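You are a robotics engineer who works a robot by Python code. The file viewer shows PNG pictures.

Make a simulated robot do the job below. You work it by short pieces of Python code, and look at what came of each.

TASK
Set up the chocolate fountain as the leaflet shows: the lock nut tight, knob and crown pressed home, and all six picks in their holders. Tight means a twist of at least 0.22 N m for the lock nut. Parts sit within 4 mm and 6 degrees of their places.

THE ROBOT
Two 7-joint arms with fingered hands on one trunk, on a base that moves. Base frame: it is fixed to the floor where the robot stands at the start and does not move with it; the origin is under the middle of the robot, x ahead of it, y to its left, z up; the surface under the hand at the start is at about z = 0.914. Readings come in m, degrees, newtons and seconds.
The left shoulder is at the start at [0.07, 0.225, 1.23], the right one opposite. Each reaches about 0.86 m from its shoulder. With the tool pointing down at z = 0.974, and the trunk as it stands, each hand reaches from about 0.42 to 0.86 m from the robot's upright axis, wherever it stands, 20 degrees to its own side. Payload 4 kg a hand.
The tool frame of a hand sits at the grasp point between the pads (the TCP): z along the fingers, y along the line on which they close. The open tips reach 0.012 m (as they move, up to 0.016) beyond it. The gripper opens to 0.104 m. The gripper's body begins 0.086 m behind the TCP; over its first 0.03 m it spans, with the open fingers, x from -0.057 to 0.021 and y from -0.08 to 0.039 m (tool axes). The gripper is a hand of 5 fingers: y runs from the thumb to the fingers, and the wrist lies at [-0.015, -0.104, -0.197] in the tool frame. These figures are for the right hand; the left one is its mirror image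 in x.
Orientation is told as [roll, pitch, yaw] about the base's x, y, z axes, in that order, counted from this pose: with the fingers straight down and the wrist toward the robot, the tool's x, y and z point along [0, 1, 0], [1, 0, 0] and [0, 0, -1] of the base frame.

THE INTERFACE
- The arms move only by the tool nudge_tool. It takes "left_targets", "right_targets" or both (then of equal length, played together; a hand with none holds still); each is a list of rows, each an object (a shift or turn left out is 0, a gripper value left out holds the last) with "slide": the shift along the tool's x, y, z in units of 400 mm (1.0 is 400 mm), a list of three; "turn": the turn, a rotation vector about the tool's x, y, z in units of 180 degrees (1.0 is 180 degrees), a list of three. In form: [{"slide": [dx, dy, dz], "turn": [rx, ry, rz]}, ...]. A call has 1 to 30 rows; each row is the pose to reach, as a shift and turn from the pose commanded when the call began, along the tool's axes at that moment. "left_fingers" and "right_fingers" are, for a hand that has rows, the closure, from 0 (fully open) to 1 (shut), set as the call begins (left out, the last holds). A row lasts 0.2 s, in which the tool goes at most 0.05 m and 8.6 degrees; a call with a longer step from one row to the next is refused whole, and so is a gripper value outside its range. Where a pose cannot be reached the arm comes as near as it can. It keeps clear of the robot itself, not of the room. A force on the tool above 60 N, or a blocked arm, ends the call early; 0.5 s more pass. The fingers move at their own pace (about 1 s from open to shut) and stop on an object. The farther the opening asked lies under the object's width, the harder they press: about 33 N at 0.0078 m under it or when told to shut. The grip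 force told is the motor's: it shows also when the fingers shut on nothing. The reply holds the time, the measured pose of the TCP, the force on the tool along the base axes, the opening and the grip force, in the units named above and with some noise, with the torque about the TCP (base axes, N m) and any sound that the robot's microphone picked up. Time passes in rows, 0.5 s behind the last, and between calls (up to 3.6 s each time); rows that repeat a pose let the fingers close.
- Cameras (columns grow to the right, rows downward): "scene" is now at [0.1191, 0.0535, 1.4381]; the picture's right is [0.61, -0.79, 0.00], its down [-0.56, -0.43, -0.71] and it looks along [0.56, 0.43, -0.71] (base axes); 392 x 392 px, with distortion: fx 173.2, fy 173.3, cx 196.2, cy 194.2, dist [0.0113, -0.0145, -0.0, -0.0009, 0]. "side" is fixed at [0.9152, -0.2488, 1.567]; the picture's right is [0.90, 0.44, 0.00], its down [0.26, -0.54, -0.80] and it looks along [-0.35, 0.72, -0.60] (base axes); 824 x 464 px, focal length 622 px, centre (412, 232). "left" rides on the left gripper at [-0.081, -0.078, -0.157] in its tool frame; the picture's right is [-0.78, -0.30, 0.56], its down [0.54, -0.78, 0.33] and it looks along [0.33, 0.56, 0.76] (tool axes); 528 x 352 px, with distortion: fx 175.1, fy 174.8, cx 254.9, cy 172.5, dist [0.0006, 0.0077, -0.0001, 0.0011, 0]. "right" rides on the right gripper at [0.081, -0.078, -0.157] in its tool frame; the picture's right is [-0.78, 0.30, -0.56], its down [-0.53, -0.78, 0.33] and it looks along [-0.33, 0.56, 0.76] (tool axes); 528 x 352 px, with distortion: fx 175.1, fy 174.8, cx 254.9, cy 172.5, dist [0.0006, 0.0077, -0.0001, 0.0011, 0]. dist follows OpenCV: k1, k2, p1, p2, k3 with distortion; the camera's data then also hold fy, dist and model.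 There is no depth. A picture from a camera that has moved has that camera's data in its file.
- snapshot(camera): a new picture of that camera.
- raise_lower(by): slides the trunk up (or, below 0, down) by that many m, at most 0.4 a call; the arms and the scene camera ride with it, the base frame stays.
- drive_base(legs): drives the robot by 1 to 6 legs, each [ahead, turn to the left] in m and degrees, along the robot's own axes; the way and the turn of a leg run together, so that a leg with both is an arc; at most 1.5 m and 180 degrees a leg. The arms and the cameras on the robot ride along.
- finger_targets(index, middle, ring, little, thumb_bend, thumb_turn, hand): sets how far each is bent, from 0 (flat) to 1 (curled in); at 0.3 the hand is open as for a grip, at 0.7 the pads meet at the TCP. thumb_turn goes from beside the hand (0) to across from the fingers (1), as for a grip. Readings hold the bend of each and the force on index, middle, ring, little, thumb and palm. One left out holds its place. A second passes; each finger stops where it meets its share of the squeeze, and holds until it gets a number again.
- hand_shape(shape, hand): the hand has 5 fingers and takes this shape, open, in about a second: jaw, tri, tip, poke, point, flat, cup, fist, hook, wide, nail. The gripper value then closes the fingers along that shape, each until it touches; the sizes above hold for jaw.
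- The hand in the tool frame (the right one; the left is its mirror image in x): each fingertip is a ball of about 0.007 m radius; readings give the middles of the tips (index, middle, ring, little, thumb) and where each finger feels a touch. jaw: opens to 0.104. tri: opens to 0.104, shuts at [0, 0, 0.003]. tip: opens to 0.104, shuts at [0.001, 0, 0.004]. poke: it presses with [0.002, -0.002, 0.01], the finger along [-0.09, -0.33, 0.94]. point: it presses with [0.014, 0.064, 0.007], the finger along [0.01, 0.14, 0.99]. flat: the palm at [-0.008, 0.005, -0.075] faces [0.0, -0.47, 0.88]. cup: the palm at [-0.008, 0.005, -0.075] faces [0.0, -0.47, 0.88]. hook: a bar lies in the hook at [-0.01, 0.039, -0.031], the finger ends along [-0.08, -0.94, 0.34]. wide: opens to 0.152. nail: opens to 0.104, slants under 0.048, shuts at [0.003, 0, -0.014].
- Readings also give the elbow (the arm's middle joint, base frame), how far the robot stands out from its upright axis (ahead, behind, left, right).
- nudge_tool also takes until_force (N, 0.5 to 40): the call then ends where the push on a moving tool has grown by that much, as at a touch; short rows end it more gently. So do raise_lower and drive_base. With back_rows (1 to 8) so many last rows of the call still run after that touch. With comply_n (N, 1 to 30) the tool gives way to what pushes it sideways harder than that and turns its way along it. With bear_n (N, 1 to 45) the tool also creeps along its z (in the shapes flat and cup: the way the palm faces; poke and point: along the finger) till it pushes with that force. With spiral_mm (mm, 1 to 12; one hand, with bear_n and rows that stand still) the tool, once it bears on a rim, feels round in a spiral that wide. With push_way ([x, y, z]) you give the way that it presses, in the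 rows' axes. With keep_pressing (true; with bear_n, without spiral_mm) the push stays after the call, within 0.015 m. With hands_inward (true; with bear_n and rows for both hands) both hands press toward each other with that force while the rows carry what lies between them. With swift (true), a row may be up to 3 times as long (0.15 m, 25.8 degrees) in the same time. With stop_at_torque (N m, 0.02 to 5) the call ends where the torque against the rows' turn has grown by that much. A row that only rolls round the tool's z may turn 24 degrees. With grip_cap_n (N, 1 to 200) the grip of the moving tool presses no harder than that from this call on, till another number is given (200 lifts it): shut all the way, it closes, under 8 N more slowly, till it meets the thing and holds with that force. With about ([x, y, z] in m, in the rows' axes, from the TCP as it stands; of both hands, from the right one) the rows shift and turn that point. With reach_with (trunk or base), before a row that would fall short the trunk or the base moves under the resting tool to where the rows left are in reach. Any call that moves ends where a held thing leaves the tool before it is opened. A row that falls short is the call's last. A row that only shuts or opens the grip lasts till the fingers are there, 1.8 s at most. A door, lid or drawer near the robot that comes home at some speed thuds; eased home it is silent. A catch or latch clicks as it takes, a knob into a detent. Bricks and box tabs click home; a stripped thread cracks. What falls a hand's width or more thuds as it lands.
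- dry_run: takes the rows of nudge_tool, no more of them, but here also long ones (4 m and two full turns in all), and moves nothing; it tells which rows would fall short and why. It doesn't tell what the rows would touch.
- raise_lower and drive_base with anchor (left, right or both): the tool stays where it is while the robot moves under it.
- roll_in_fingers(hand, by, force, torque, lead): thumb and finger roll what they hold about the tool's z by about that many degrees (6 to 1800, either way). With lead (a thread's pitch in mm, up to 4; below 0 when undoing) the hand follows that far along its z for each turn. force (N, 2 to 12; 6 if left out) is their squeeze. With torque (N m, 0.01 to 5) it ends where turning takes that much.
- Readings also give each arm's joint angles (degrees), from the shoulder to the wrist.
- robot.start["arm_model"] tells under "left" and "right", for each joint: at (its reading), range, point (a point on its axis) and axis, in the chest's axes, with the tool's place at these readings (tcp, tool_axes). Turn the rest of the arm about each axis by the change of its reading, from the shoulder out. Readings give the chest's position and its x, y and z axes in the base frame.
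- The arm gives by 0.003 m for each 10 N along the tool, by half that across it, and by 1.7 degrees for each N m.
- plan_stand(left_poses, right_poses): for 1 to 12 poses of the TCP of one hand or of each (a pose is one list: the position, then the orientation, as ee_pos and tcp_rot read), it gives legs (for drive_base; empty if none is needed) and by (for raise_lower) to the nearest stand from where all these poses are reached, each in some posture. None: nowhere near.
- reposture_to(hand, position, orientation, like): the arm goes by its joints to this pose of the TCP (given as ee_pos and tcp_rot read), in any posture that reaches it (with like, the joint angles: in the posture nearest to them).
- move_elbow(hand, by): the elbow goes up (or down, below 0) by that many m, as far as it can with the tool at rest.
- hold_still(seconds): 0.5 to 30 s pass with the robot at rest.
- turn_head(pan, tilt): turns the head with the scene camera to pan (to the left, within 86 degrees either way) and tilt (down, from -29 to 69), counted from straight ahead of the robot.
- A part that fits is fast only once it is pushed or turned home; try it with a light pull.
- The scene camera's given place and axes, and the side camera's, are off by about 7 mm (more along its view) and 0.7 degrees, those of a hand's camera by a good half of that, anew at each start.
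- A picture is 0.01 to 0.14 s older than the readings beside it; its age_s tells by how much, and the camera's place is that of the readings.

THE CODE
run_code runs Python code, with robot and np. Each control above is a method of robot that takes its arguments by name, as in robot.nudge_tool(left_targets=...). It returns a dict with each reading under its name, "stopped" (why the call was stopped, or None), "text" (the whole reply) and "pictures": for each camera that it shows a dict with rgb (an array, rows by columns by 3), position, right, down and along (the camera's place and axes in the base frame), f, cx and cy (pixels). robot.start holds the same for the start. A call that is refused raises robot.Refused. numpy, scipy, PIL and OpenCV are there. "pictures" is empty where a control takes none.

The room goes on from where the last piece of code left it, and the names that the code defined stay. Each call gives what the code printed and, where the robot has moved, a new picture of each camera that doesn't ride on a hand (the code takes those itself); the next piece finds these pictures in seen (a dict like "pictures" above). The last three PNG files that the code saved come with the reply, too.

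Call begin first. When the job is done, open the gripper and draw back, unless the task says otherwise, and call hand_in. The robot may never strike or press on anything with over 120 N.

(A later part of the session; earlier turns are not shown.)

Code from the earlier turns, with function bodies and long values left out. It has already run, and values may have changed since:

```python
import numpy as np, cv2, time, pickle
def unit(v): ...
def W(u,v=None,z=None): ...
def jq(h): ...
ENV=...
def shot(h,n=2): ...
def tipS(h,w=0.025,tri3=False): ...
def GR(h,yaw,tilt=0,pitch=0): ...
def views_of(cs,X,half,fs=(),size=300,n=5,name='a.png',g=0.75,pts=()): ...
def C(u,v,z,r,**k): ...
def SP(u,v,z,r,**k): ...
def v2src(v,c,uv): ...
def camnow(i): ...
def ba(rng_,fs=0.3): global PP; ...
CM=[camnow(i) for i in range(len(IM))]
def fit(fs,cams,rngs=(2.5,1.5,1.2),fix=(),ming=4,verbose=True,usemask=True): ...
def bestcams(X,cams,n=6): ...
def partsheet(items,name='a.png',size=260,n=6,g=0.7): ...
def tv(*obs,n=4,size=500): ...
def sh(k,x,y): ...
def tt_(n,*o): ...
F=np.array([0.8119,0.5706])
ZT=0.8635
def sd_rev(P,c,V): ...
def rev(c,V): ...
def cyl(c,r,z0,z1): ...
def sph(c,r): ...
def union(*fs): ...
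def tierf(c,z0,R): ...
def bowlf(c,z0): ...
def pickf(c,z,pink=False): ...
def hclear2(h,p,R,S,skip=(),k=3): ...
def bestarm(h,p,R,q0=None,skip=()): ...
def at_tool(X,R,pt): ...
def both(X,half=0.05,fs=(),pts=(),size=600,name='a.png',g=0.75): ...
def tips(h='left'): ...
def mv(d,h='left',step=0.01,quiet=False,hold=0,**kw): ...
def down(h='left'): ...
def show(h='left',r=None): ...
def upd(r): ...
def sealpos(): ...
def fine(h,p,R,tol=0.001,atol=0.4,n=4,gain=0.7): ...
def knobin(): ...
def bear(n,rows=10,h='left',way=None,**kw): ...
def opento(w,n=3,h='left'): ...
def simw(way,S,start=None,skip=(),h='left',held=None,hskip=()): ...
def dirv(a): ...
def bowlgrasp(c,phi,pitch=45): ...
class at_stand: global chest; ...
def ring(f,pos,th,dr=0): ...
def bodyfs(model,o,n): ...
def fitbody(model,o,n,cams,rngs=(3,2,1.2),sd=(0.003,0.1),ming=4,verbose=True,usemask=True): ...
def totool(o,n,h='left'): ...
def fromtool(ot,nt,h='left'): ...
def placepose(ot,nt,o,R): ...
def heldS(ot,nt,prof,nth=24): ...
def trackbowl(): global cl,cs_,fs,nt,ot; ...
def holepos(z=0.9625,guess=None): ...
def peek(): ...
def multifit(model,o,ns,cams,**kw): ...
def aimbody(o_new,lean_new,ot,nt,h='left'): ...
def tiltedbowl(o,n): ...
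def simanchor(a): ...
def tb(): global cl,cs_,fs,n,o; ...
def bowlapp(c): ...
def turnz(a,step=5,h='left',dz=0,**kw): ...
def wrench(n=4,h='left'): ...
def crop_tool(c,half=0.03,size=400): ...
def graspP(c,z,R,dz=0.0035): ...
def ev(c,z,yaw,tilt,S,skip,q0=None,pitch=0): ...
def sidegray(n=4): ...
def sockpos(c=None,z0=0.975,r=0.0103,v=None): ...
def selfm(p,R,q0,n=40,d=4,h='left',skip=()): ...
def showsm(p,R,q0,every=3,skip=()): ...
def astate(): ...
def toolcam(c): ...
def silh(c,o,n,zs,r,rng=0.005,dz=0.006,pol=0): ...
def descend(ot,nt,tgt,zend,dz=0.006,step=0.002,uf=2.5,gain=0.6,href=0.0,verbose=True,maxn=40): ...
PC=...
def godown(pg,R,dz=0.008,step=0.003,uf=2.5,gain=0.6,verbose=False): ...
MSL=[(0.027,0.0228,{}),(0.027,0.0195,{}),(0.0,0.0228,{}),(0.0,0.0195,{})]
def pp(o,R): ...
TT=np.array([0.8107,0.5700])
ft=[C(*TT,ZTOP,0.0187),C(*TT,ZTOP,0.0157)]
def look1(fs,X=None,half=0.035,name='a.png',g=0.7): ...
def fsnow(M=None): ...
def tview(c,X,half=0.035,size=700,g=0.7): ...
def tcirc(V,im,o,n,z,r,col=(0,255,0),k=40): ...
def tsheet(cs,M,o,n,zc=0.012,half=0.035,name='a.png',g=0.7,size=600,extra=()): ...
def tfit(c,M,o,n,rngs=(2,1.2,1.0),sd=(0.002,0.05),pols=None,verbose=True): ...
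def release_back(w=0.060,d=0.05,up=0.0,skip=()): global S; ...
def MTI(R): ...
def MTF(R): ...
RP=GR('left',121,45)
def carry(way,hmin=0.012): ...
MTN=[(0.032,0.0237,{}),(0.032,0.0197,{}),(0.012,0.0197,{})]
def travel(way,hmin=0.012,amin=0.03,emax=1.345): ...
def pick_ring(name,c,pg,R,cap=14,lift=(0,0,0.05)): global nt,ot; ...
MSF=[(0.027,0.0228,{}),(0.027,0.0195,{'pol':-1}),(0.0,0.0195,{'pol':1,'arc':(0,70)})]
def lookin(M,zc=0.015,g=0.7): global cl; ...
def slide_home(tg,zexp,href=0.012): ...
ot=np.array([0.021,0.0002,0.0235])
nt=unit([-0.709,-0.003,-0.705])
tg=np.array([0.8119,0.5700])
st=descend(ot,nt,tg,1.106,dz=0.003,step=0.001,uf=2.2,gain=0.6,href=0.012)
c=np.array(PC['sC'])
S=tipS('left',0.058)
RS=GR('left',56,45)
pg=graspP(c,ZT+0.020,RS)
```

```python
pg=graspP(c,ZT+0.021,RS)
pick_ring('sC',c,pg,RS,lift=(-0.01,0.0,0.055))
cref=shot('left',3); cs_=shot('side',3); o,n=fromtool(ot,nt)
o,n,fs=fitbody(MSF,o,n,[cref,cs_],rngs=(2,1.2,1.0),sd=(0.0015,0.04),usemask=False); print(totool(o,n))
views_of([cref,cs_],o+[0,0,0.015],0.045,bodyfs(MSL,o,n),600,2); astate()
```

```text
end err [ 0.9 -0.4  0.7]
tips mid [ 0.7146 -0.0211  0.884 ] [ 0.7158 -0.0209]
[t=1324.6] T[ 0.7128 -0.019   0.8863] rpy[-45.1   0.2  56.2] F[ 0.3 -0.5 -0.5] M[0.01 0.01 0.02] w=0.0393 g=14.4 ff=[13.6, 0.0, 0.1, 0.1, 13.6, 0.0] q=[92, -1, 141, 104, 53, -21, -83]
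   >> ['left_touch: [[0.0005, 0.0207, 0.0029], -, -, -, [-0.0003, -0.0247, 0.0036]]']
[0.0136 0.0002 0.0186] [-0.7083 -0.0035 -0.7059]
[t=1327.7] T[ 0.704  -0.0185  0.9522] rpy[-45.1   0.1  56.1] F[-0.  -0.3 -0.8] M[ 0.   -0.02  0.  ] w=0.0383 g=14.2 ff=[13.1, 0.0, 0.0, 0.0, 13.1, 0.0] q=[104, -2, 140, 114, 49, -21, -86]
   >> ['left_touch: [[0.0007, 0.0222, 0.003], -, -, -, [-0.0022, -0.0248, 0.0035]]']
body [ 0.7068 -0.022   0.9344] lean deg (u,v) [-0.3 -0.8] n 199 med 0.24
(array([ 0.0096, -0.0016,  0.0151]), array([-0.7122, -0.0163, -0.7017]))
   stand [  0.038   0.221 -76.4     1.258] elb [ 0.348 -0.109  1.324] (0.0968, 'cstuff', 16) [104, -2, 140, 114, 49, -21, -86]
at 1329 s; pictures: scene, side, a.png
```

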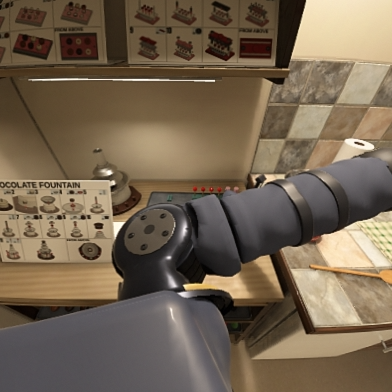

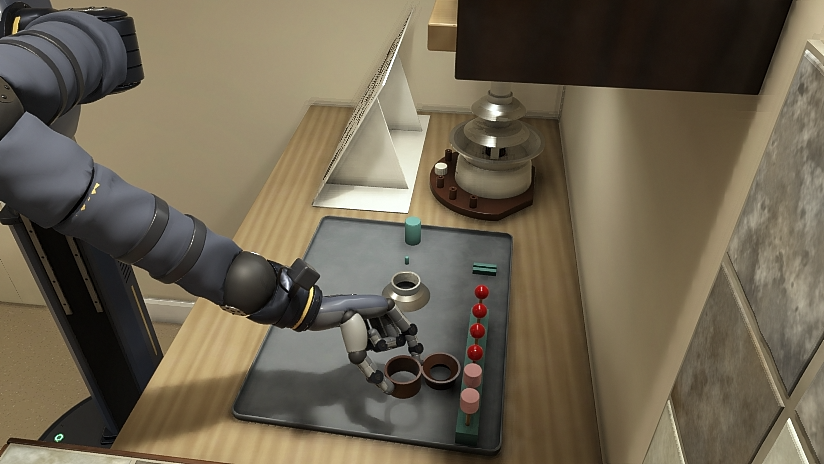

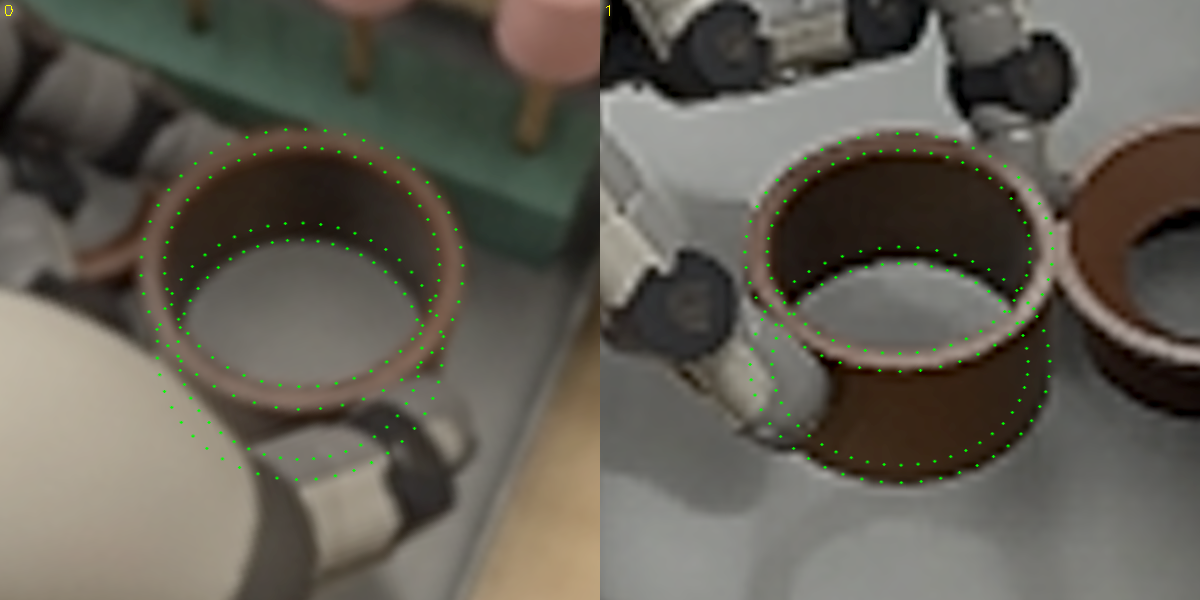

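```python
o2,n2=tfit(cref,MSF,ot,nt,sd=(0.0005,0.02)); print(o2,n2)
ot=np.array([0.0138,-0.0008,0.018]); nt=unit([-0.709,-0.008,-0.705])
S=tipS('left',0.044); HS=heldS(ot,nt,[(0.023,0),(0.023,0.027)])
carry([pp([0.70,0.10,0.98],GR('left',72,45)),pp([0.71,0.27,1.02],GR('left',97,45)),pp([0.745,0.40,1.09],RP),pp([0.77,0.49,1.139],RP),pp([*TT,1.139],RP)])
tg=np.array([0.8108,0.5703])
descend(ot,nt,tg,1.1325,dz=0.003,uf=2.2)
lookin([MSL[1],MSL[3]])
```

```text
body [ 0.7046 -0.0223  0.9358] lean deg (u,v) [-1.5 -0.3] n 97 med 0.11
[ 0.0098 -0.003   0.013 ] [-0.6948 -0.0197 -0.7189]
[0.697 0.102 1.002] hand (0.0556, 'p1', 28) arm (0.103, 'cstuff') obj (0.05, 'rack') err 0.0001 [112, 4, 135, 127, 47, -21, -83] min|q6| 21
[0.707 0.271 1.042] hand (0.0966, 'r2', 28) arm (0.1858, 'cstuff') obj (0.0782, 'r2') err 0.0002 [116, 17, 119, 128, 48, -11, -84] min|q6| 11
[0.742 0.399 1.112] hand (0.0731, 'leaflet', 44) arm (0.1231, 'shelf') obj (0.1158, 'leaflet') err 0.0 [103, 28, 96, 111, 48, 24, -78] min|q6| 0
[0.767 0.489 1.161] hand (0.0296, 'shelf', 17) arm (0.0679, 'shelf') obj (0.0491, 'tube') err 0.0 [115, 41, 84, 101, 46, 23, -88] min|q6| 23
[0.808 0.569 1.161] hand (0.0243, 'tube', 28) arm (0.0484, 'shelf') obj (0.01, 'tube') err 0.0 [120, 57, 78, 84, 47, 26, -90] min|q6| 23
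   stand [  0.038   0.221 -76.4     1.26 ] elb [ 0.327 -0.114  1.304] (0.162, 'cstuff', 13) [100, -7, 126, 126, 3, -13, -29]
   stand [  0.038   0.221 -76.4     1.256] elb [ 0.416 -0.088  1.3  ] (0.2074, 'cstuff', 8) [99, 10, 112, 128, -56, -13, 29]
   stand [  0.038   0.221 -76.4     1.262] elb [ 0.501 -0.028  1.298] (0.1263, 'shelf', 17) [98, 28, 95, 111, 58, 28, -85]
   stand [  0.038   0.221 -76.4     1.262] elb [0.552 0.051 1.342] (0.0688, 'shelf', 16) [109, 42, 84, 101, 56, 27, -96]
   stand [  0.038   0.221 -76.4     1.262] elb [0.583 0.133 1.33 ] (0.0524, 'shelf', 14) [113, 57, 80, 84, 56, 29, -95]
[t=1347.6] T[0.8072 0.5699 1.1619] rpy[-45.    0.4 121. ] F[-0.6  0.7 -0.2] M[ 0.    0.   -0.04] w=0.0384 g=13.7 ff=[13.4, 0.1, 0.0, 0.0, 13.5, 0.1] q=[113, 57, 80, 84, 56, 29, -95]
   >> ['left_touch: [[0.001, 0.022, 0.0039], -, -, -, [0.0, -0.023, 0.0036]]']
  o [0.8101 0.571  1.1398] e [ 0.7 -0.7] F [ 0.1 -0.4 -0.7] M [-0.01 -0.05  0.02] 0.0384
  o [0.8108 0.5696 1.1372] e [0.  0.7] F [-0.1 -0.3  0.5] M [0.01 0.03 0.  ] 0.0384
  o [0.8115 0.5696 1.1347] e [-0.7  0.7] F [ 0.5 -0.4  0.1] M [0.   0.03 0.  ] 0.036
  o [0.8114 0.5708 1.1333] e [-0.6 -0.5] F [-0.3  0.4  0.3] M [-0.   -0.01  0.01] 0.0368
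  o [0.8096 0.57   1.1308] e [1.2 0.3] F [0.2 0.  0.1] M [ 0.01  0.02 -0.01] 0.0368
[0.8096 0.5701 1.1307] [ 0.0009 -0.0027  1.    ]
at 1354 s; pictures: scene, side, a.png
```

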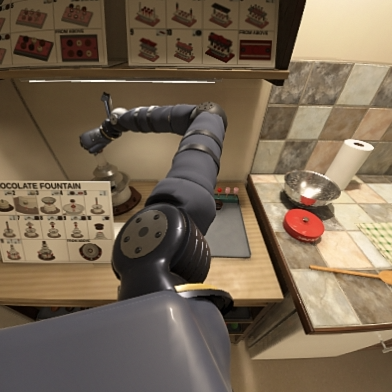

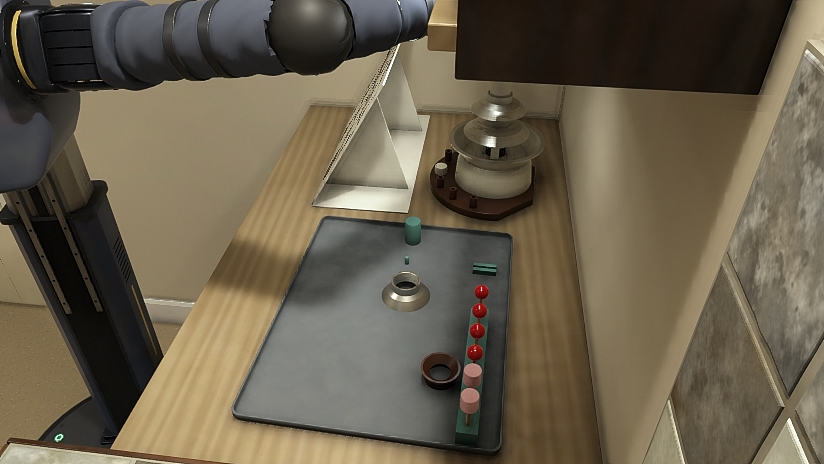

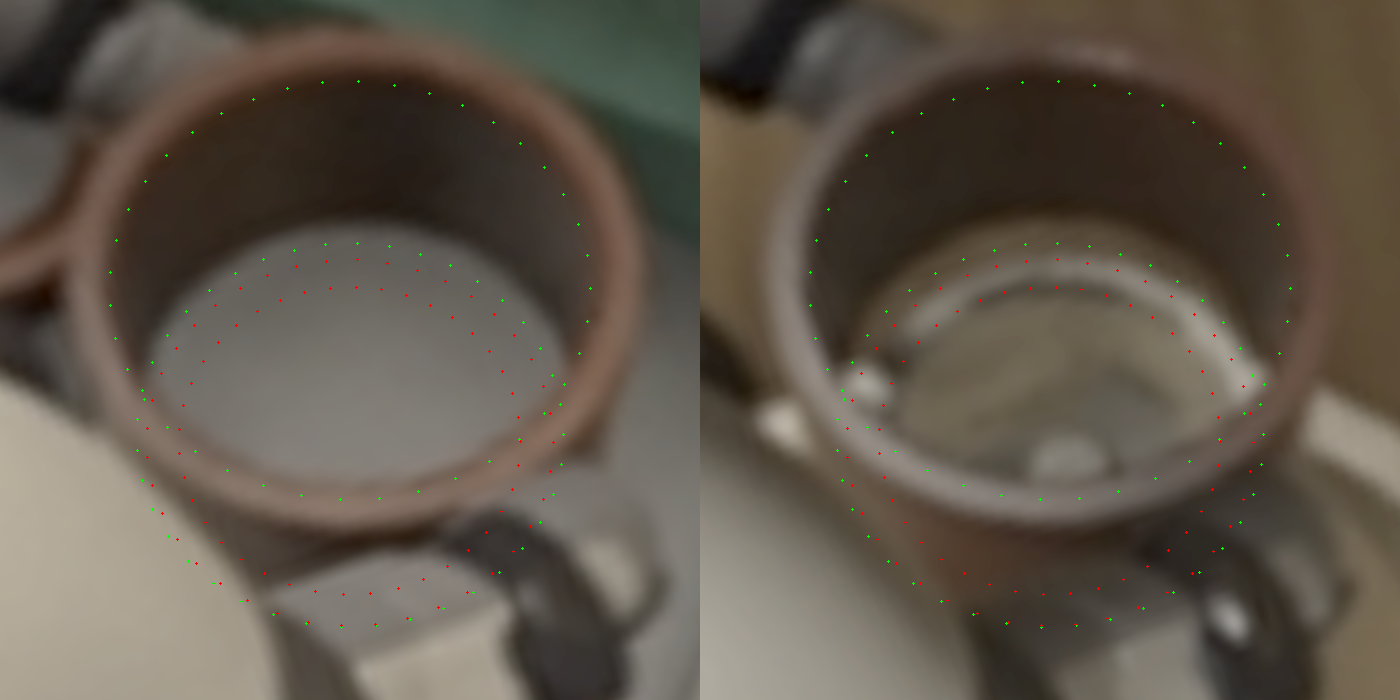

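```python
tg=np.array([0.8108,0.5696])
st=descend(ot,nt,tg,1.115,dz=0.003,step=0.001,uf=2.2,gain=0.6)
print(st,wrench(2)); lookin([MSL[1],MSL[3]])
```

```text
o [0.8096 0.57   1.1307] e [ 1.2 -0.4] F [ 0.   1.  -0.5] M [ 0.01 -0.01 -0.02] 0.0372
  o [0.8116 0.57   1.1291] e [-0.8 -0.4] F [ 0.1 -0.4  0. ] M [ 0.01 -0.    0.05] 0.0369
  o [0.81   0.5686 1.1258] e [0.8 1. ] F [-0.1 -0.8  0.3] M [-0.01 -0.01  0.01] 0.0369
  o [0.8118 0.5694 1.1219] e [-1.   0.2] F [ 0.1 -1.  -0.7] M [ 0.01 -0.    0.  ] 0.0369
  o [0.8107 0.5693 1.1197] e [0.1 0.3] F [-0.2  0.2  0.3] M [-0.   -0.01  0.01] 0.0369
  o [0.8106 0.5695 1.116 ] e [0.2 0.1] F [0.  0.6 0. ] M [-0.01  0.01 -0.01] 0.0369
  o [0.8111 0.5703 1.1157] e [-0.3 -0.7] F [-0.7 -0.6 -0.3] M [ 0.01 -0.01  0.02] 0.0369
False (array([ 0.2, -0.1,  0.4]), array([-0.013, -0.022, -0.005]))
[0.811  0.5704 1.1157] [ 0.0009 -0.0027  1.    ]
at 1365 s; pictures: scene, side, a.png
```

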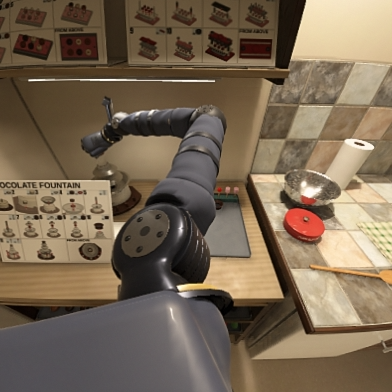

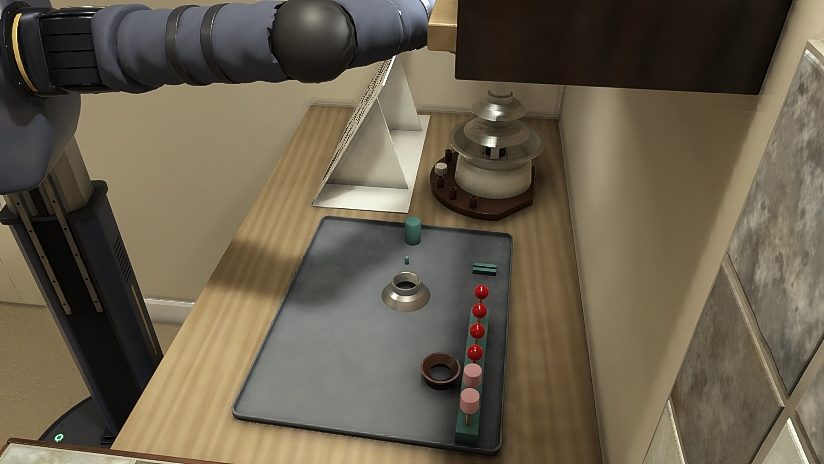

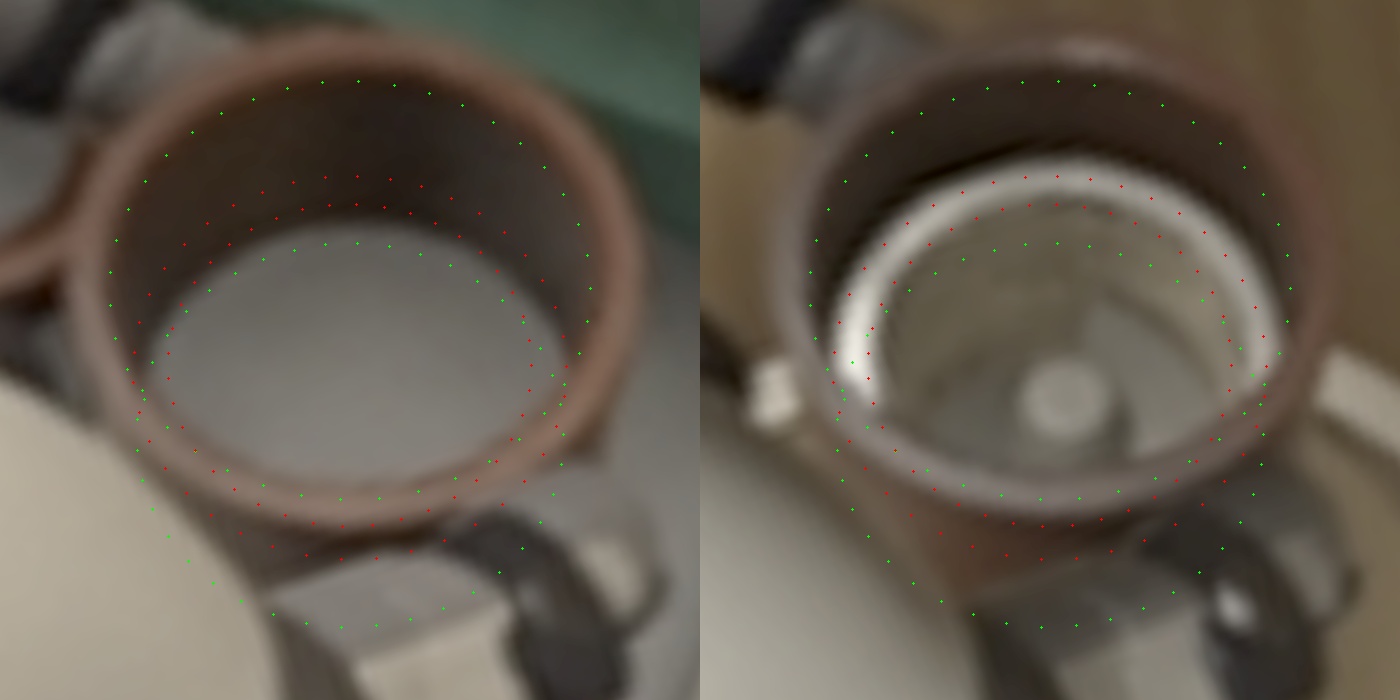

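```python
o=slide_home(np.array([0.8108,0.5698]),1.0645)
ENV['sC']=cyl(F,0.023,1.0645,1.0915)
release_back()
cl,cs_=both(np.r_[F,1.06],0.09,bodyfs(MSL[:3],np.r_[F,1.0645],[0,0,1]),size=600,name='b.png')
c=np.array(PC['tS']); RS=GR('left',112,45); pg=graspP(c,ZT+0.0275,RS)
print(ev(c,ZT+0.0275,112,45,S,('tS',)))
travel([(W(0.735,0.44,1.10),GR('left',120,45)),(W(0.69,0.29,1.0),GR('left',115,45)),(pg+W(-0.005,-0.003,0.045),RS)])
cl,cs_=both(np.r_[c,0.88],0.06,bodyfs(MTI(0.040),np.r_[c,ZT],[0,0,1]),size=600)
```

```text
[t=1375.5] T[0.8077 0.5692 1.0877] rpy[-45.1   0.4 121.1] F[ 0.6 -0.5  0.8] M[-0.02  0.02 -0.03] w=0.0363 g=14.2 ff=[13.3, 0.1, 0.0, 0.1, 13.2, 0.0] q=[105, 60, 94, 84, 54, 22, -89]
   >> ['left_touch: [[-0.0008, 0.0213, 0.0037], -, -, -, [-0.0011, -0.0233, 0.0035]]', "stopped in row 4 (left hand): the force on the tool changed by as much as was asked; the commanded pose now lies on the row's line, as far along as the tool got"]
stopped True (array([0.6, 0.1, 1.4]), array([ 0.011,  0.001, -0.025])) [0.8108 0.57   1.0652] expected 1.0645
[t=1382.4] T[0.776  0.5518 1.1212] rpy[-45.3   0.4 121. ] F[-0.4  0.3 -0.6] M[-0.01  0.03  0.01] w=0.0602 g=0.0 ff=[0.0, 0.0, 0.1, 0.0, 0.0, 0.0] q=[114, 54, 86, 94, 56, 19, -97]
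   sim ((0.008, 'sC', 57), (0.0818, 'shelf', 10), np.float64(0.0), array([113.,  54.,  87.,  93.,  57.,  20., -96.])) now arm (0.0813, 'shelf', 10)
((17.6, 'tray', 46), (65, 'cstuff'), [68, -6, 116, 106, 66, 35, -51], 0.0001)
[0.735 0.44  1.1  ] hand (0.0304, 'tube', 28) arm (0.0845, 'shelf') obj (9,) err 0.0 [106, 35, 97, 111, 57, 17, -90] min|q6| 17
[0.69 0.29 1.  ] hand (0.0389, 'leaflet', 43) arm (0.1337, 'shelf') obj (9,) err 0.0 [87, 9, 114, 118, 61, 22, -69] min|q6| 16
[0.672 0.212 0.938] hand (0.0351, 'tS', 28) arm (0.0865, 'cstuff') obj (9,) err 0.0 [77, -5, 116, 113, 59, 31, -52] min|q6| 23
   stand [  0.038   0.221 -76.4     1.261] elb [0.523 0.01  1.33 ] (0.1278, 'shelf', 12) [106, 34, 97, 112, 56, 16, -89]
   stand [  0.038   0.221 -76.4     1.263] elb [ 0.414 -0.091  1.24 ] (0.1525, 'cstuff', 7) [87, 9, 115, 118, 60, 22, -68]
   stand [  0.038   0.221 -76.4     1.263] elb [ 0.345 -0.107  1.198] (0.0947, 'cstuff', 8) [80, -3, 120, 112, 52, 28, -47]
[t=1391.4] T[0.6724 0.2115 0.9372] rpy[-45.    0.1 112.3] F[-0.5  0.3 -0.1] M[ 0.01 -0.03  0.02] w=0.0602 g=0.1 ff=[0.1, 0.0, 0.0, 0.1, 0.0, 0.1] q=[80, -3, 120, 112, 52, 28, -47]
at 1392 s; pictures: scene, side, b.png, a.png
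```

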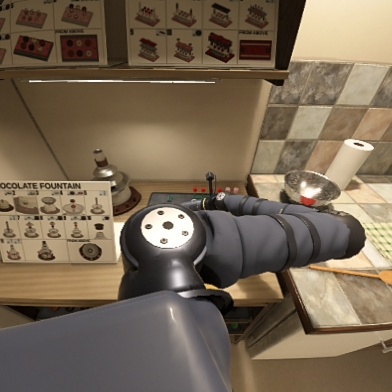

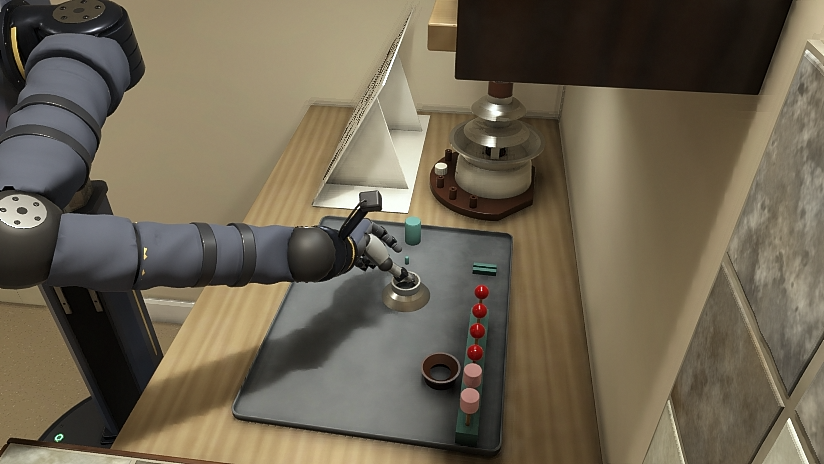

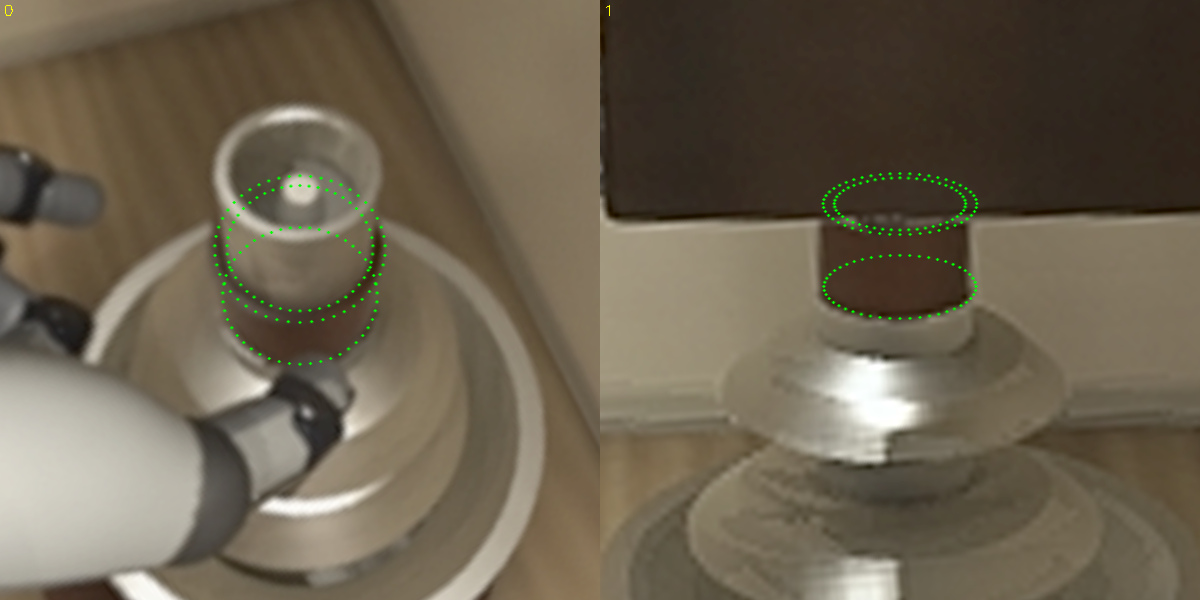

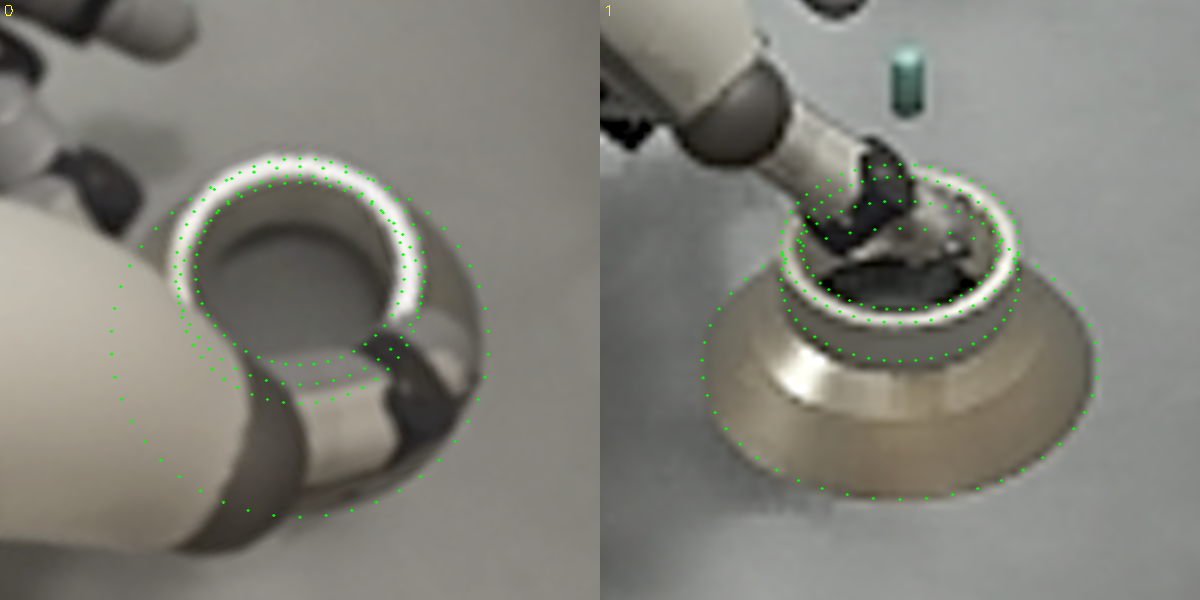

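```python
c=c+[-0.0004,0]; pg=graspP(c,ZT+0.027,RS)
pick_ring('tS',c,pg,RS,cap=18,lift=(0.0,0.0,0.06))
cref=shot('left',3); cs_=shot('side',3); o,n=fromtool(ot,nt)
o,n,fs=fitbody(MTF(0.040),o,n,[cref,cs_],rngs=(2,1.2,1.0),sd=(0.002,0.05)); print(totool(o,n))
o2,n2=tfit(cref,MTF(0.040),ot,nt); print(o2,n2)
views_of([cref,cs_],o+[0,0,0.015],0.055,bodyfs(MTF(0.040)+[(0.012,0.0197,{})],o,n),600,2)
```

```text
end err [ 1.  -0.3  1.6]
tips mid [0.6783 0.2153 0.8891] [0.6787 0.2159]
[t=1403.2] T[0.6755 0.2152 0.8915] rpy[-44.9   0.  111.8] F[ 1.  -0.1  0. ] M[ 0.05 -0.01  0.03] w=0.038 g=17.6 ff=[17.1, 0.0, 0.0, 0.1, 17.1, 0.0] q=[76, -1, 124, 107, 50, 26, -40]
   >> ['left_touch: [[0.0005, 0.022, 0.003], -, -, -, [-0.0005, -0.0247, 0.003]]']
[ 0.0174 -0.0006  0.0222] [-0.7059  0.     -0.7083]
[t=1406.3] T[0.6767 0.2151 0.9653] rpy[-44.9   0.1 111.8] F[ 0.4  0.3 -0.3] M[-0.03 -0.01  0.04] w=0.0378 g=18.3 ff=[17.5, 0.0, 0.0, 0.1, 17.5, 0.1] q=[86, -1, 119, 115, 46, 25, -47]
   >> ['left_touch: [[0.0007, 0.0217, 0.0023], -, -, -, [-0.0005, -0.0234, 0.003]]']
body [0.6786 0.2173 0.9357] lean deg (u,v) [ 0.8 -1.1] n 218 med 0.27
(array([0.0187, 0.0014, 0.0226]), array([-0.7101, -0.0224, -0.7037]))
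body [0.6787 0.2159 0.9362] lean deg (u,v) [ 0.8 -1. ] n 127 med 0.19
[0.0188 0.     0.0219] [-0.7099 -0.0218 -0.704 ]
at 1407 s; pictures: scene, side, a.png
```

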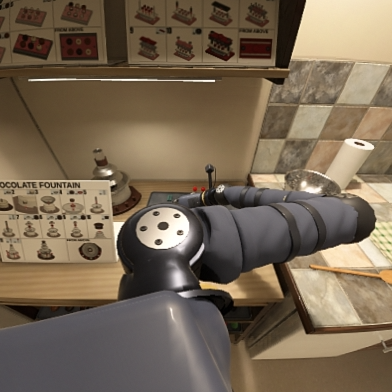

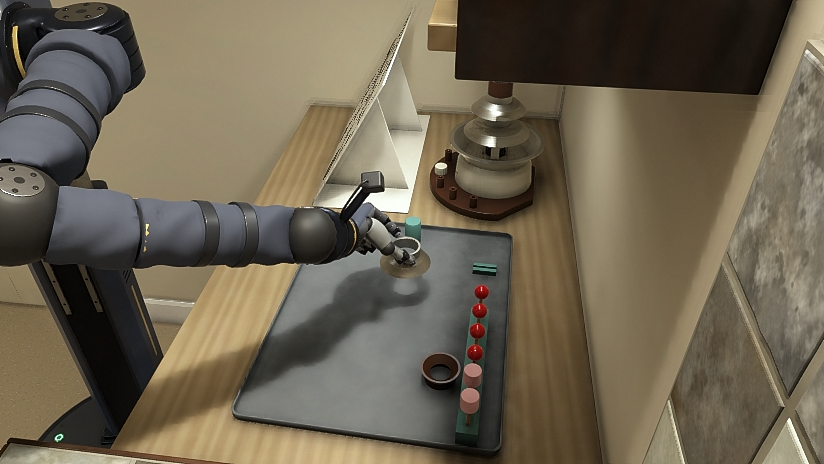

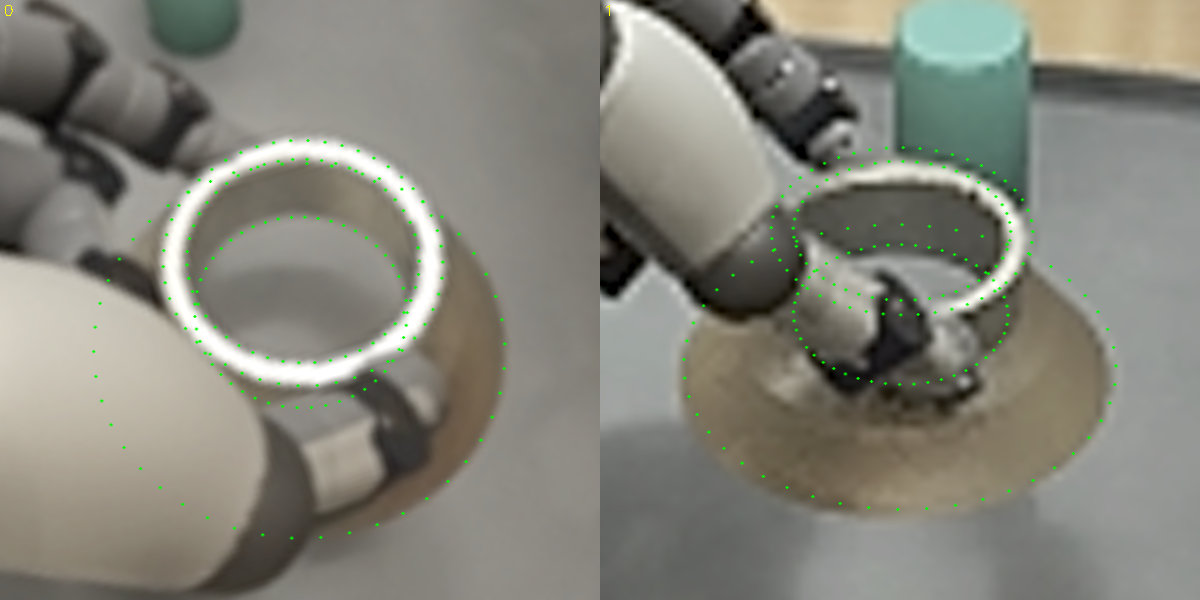

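```python
ot=np.array([0.019,-0.0002,0.0225]); nt=unit([-0.709,-0.012,-0.705])
S=tipS('left',0.044); HS=heldS(ot,nt,[(0.04,0),(0.03,0.011),(0.024,0.032)])
carry([pp([0.70,0.30,1.01],GR('left',116,45)),pp([0.735,0.39,1.08],RP),pp([0.76,0.46,1.137],RP),pp([*TT,1.137],RP)])
tg=np.array([0.8113,0.5703])
descend(ot,nt,tg,1.1205,dz=0.006,uf=2.2,href=0.012)
lookin(MTN[1:],zc=0.02,g=0.9)
```

```text
[0.697 0.299 1.039] hand (0.0889, 'rack', 57) arm (0.1272, 'cstuff') obj (0.0696, 'peg') err 0.0 [99, 12, 112, 120, 43, 18, -60] min|q6| 18
[0.733 0.389 1.109] hand (0.0769, 'leaflet', 45) arm (0.1268, 'shelf') obj (0.1018, 'leaflet') err 0.0 [108, 27, 98, 113, 38, 21, -69] min|q6| 18
[0.758 0.459 1.166] hand (0.0244, 'shelf', 17) arm (0.069, 'shelf') obj (0.0629, 'tube') err 0.0 [119, 36, 85, 105, 34, 22, -78] min|q6| 21
[0.808 0.569 1.166] hand (0.0244, 'shelf', 17) arm (0.0395, 'shelf') obj (0.008, 'tube') err 0.0 [128, 55, 76, 84, 34, 24, -82] min|q6| 21
   stand [  0.038   0.221 -76.4     1.259] elb [ 0.43  -0.076  1.301] (0.2094, 'cstuff', 8) [99, 12, 112, 120, 43, 17, -60]
   stand [  0.038   0.221 -76.4     1.261] elb [ 0.497 -0.02   1.345] (0.127, 'shelf', 14) [107, 27, 98, 112, 38, 21, -69]
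   stand [  0.038   0.221 -76.4     1.258] elb [0.538 0.019 1.294] (0.0698, 'shelf', 17) [97, 37, 83, 106, 70, 37, -103]
   stand [  0.038   0.221 -76.4     1.258] elb [0.59  0.126 1.286] (0.0533, 'shelf', 17) [100, 59, 81, 83, 70, 37, -102]
[t=1418.9] T[0.8096 0.5689 1.1662] rpy[-45.3   0.9 120.9] F[ 0.   0.3 -0.7] M[ 0.01 -0.01  0.01] w=0.0378 g=18.6 ff=[17.4, 0.0, 0.0, 0.0, 17.4, 0.0] q=[100, 59, 81, 83, 70, 37, -102]
   >> ['left_touch: [[0.0002, 0.0211, 0.0026], -, -, -, [0.0, -0.0242, 0.0027]]']
  o [0.8129 0.5699 1.1362] e [-1.6  0.4] F [-0.   1.5  0.4] M [-0.02 -0.03  0.  ] 0.0378
  o [0.8119 0.5714 1.1284] e [-0.5 -1.1] F [-0.1  0.4 -0.7] M [0.   0.01 0.  ] 0.0376
  o [0.81   0.5696 1.1238] e [1.4 0.7] F [ 0.2  1.  -0.6] M [-0.03  0.01  0.  ] 0.0374
  o [0.812  0.571  1.1213] e [-0.7 -0.7] F [0.7 0.6 0.7] M [-0.05  0.01  0.01] 0.0374
[0.8119 0.5712 1.1214] [-0.004   0.0019  1.    ]
at 1425 s; pictures: scene, side, a.png
```

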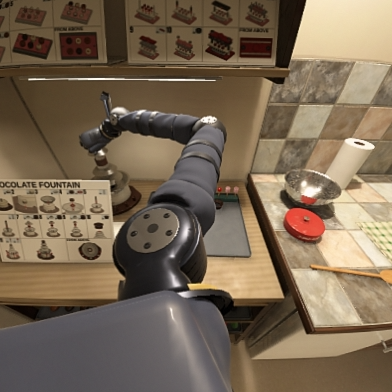

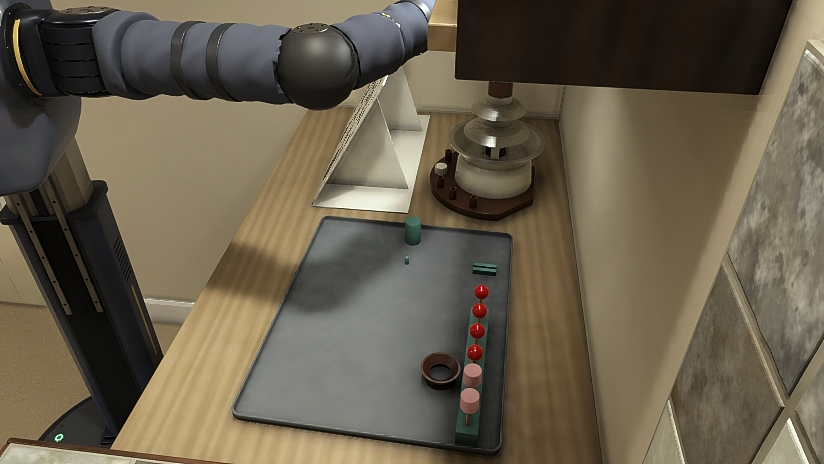

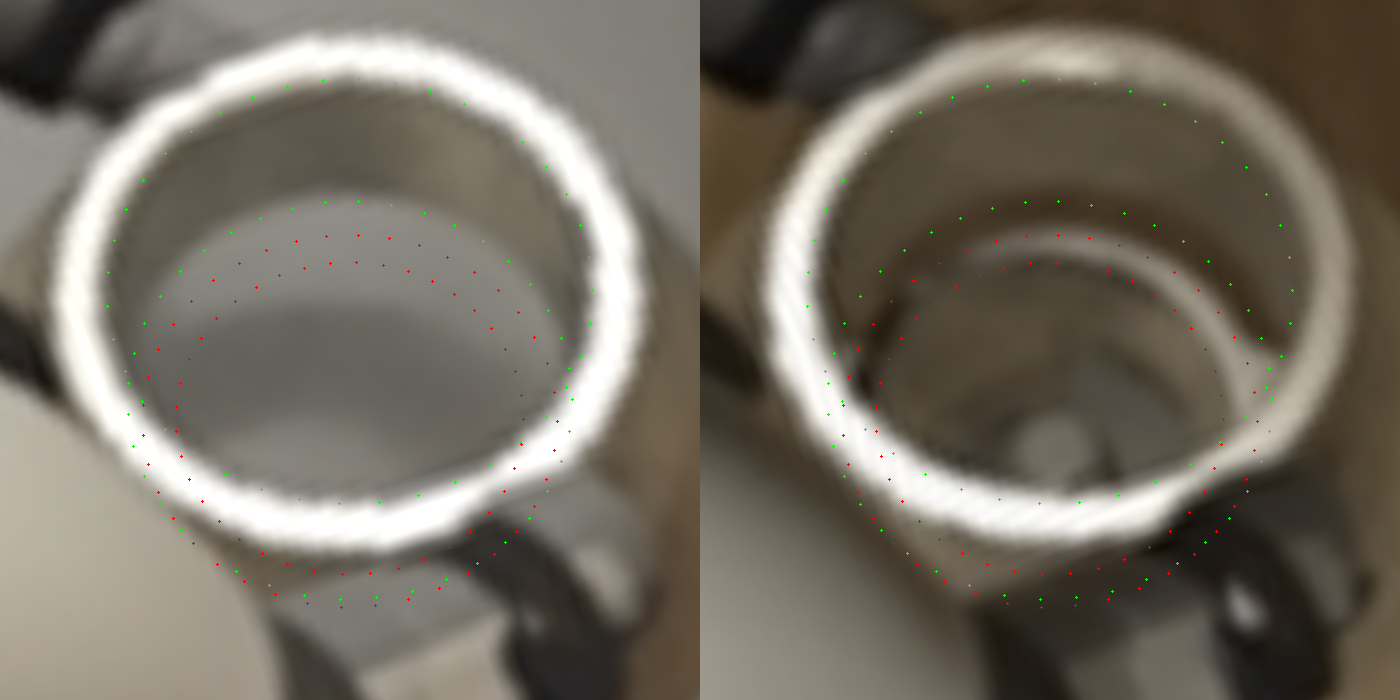

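```python
tg=np.array([0.8111,0.5703])
st=descend(ot,nt,tg,1.106,dz=0.003,step=0.001,uf=2.2,gain=0.6,href=0.012)
print(st,wrench(2)); lookin(MTN[1:],zc=0.02,g=0.9)
```

```text
o [0.8119 0.5711 1.1214] e [-0.7 -0.8] F [-0.  -1.  -0.7] M [ 0.02 -0.01  0.02] 0.0374
  o [0.8117 0.568  1.1177] e [-0.6  2.3] F [ 0.1  0.1 -0.5] M [-0.03 -0.01  0.  ] 0.0374
  o [0.8097 0.5725 1.1159] e [ 1.5 -2.2] F [-0.6 -0.6  0.4] M [-0.02  0.02  0.  ] 0.0374
  o [0.8103 0.5699 1.1113] e [0.9 0.3] F [-0.1 -0.4 -1. ] M [ 0.03 -0.02 -0.01] 0.0374
  o [0.8113 0.5702 1.1084] e [-0.2  0.1] F [-0.1  0.3 -0.3] M [-0.02  0.03  0.01] 0.0374
  o [0.8119 0.5698 1.1065] e [-0.8  0.5] F [-0.2 -0.3 -0.6] M [-0.03  0.03  0.05] 0.0374
False (array([-0.4, -0.1, -0.4]), array([0.011, 0.001, 0.01 ]))
[0.8122 0.5697 1.1065] [-0.004   0.0019  1.    ]
at 1435 s; pictures: scene, side, a.png
```

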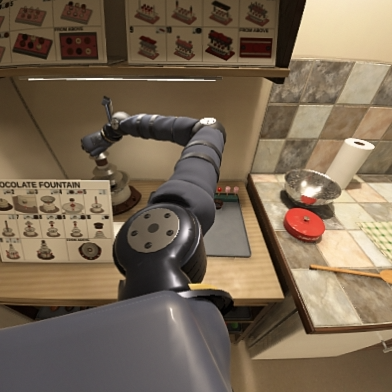

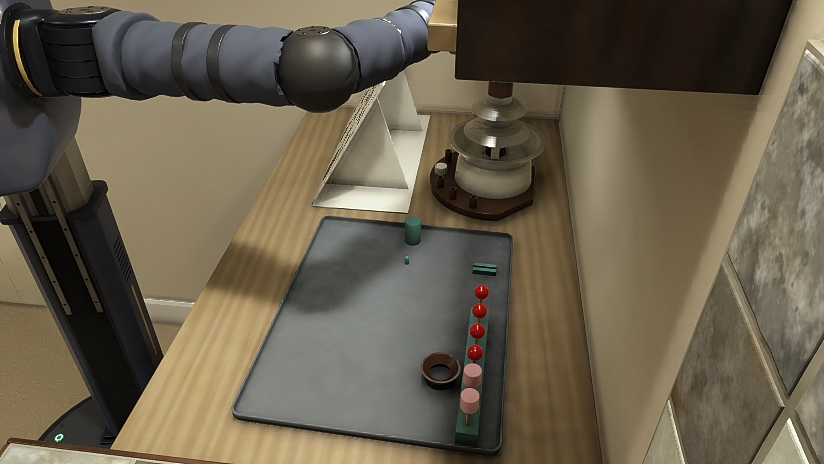

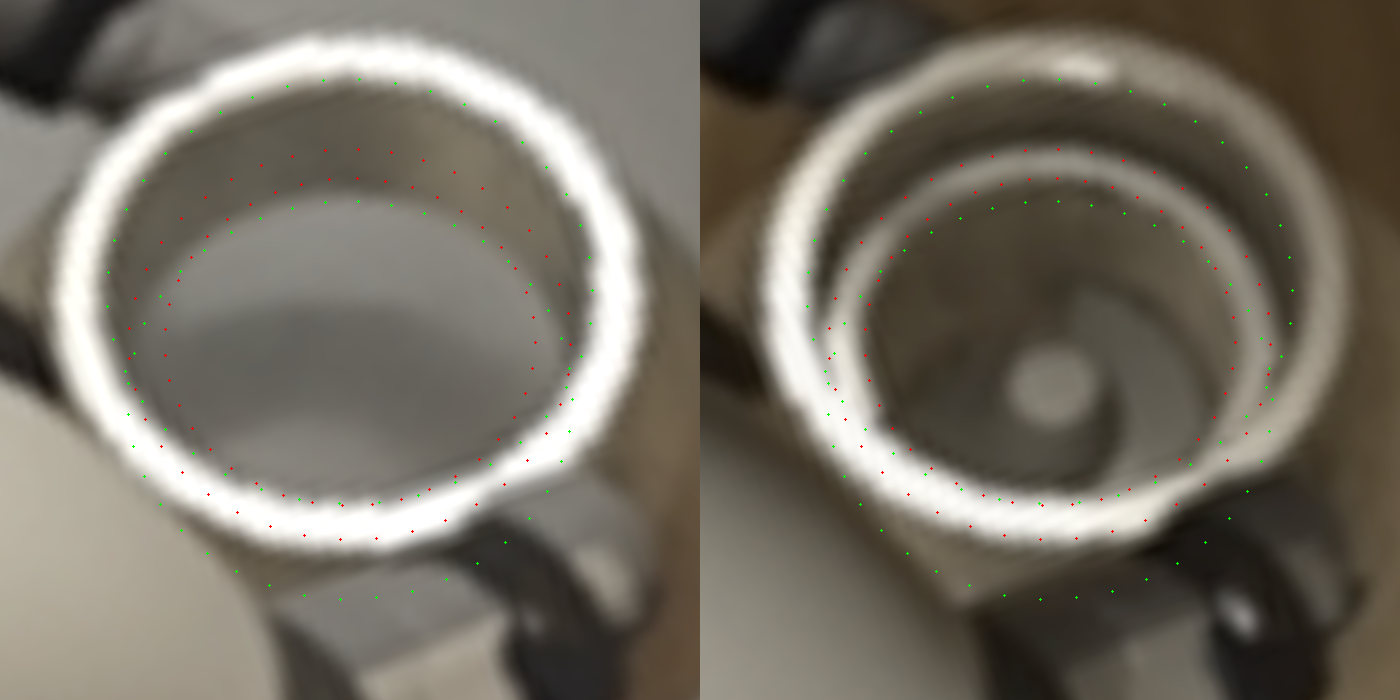

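```python
o=slide_home(np.array([0.8108,0.5700]),1.080,href=0.02)
ENV['tS']=tierf(F,1.080,0.040)
release_back(skip=('tS',))
cl,cs_=both(np.r_[F,1.09],0.07,bodyfs(MTF(0.040),np.r_[TT,1.080],[0,0,1])+ft,size=600,name='b.png')
c=np.array(PC['crown']); S=tipS('left',0.068)
for tilt in(35,42):
  for yaw in(60,70,80,90):
    R=GR('left',yaw,tilt); print(tilt,yaw,hclear2('left',graspP(c,ZT+0.014,R),R,S,('crown',),3),ev(c,ZT+0.014,yaw,tilt,S,('crown',),q0=[88,-2,135,107,33,-3,-42])[1:])
partsheet([(np.r_[c,0.875],0.04,[],bestcams(np.r_[c,0.875],list(CM),6))],'c.png',size=280)
```

```text
[t=1441.6] T[0.8086 0.5689 1.1107] rpy[-45.4   0.8 121. ] F[ 0.3 -0.2  1.9] M[ 0.06  0.01 -0.02] w=0.0373 g=18.5 ff=[16.9, 0.0, 0.0, 0.0, 16.9, 0.0] q=[95, 59, 92, 84, 69, 31, -99]
   >> ['left_touch: [[-0.0008, 0.022, 0.0034], -, -, -, [-0.0019, -0.0246, 0.0036]]', "stopped in row 3 (left hand): the force on the tool changed by as much as was asked; the commanded pose now lies on the row's line, as far along as the tool got"]
stopped True (array([-0.1,  0.1,  1.8]), array([ 0.022,  0.035, -0.005])) [0.8112 0.5697 1.0814] expected 1.08
[t=1448.2] T[0.7777 0.5496 1.1447] rpy[-45.4   0.9 120.9] F[-0.6  0.2  0.6] M[ 0.03 -0.    0.01] w=0.0594 g=0.0 ff=[0.1, 0.0, 0.1, 0.0, 0.0, 0.0] q=[101, 53, 85, 94, 73, 31, -107]
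   sim ((0.0117, 'tube', 28), (0.0812, 'shelf', 16), np.float64(0.0), array([ 101.,   53.,   85.,   93.,   73.,   32., -107.])) now arm (0.0811, 'shelf', 16)
35 60 [(5.4, 'rack', 28), (6.6, 'tray', 28), (10.1, 'table', 28)] ((99, 'cstuff'), [91, 7, 134, 103, 17, -12, -56], 0.0001)
35 70 [(6.6, 'tray', 28), (10.1, 'table', 28), (11.9, 'rack', 28)] ((81, 'cstuff'), [89, 4, 131, 99, 23, 2, -52], 0.0001)
35 80 [(6.6, 'tray', 28), (10.1, 'table', 28), (18.9, 'rack', 28)] ((63, 'cstuff'), [86, 2, 128, 93, 28, 16, -48], 0.0)
35 90 [(6.6, 'tray', 28), (10.1, 'table', 28), (23.8, 'rack', 57)] ((46, 'cstuff'), [83, 1, 124, 87, 31, 30, -43], 0.0)
42 60 [(5.3, 'rack', 28), (6.6, 'tray', 28), (10.1, 'table', 28)] ((86, 'cstuff'), [86, 4, 133, 104, 22, -17, -51], 0.0001)
42 70 [(6.6, 'tray', 28), (10.1, 'table', 28), (11.9, 'rack', 28)] ((68, 'cstuff'), [83, 0, 129, 100, 28, -2, -47], 0.0)
42 80 [(6.6, 'tray', 28), (10.1, 'table', 28), (18.8, 'rack', 28)] ((51, 'cstuff'), [80, -3, 124, 95, 33, 13, -43], 0.0)
42 90 [(6.6, 'tray', 28), (10.1, 'table', 28), (23.8, 'rack', 57)] ((35, 'cstuff'), [77, -3, 119, 88, 36, 28, -38], 0.0)
at 1449 s; pictures: scene, side, b.png, c.png
```

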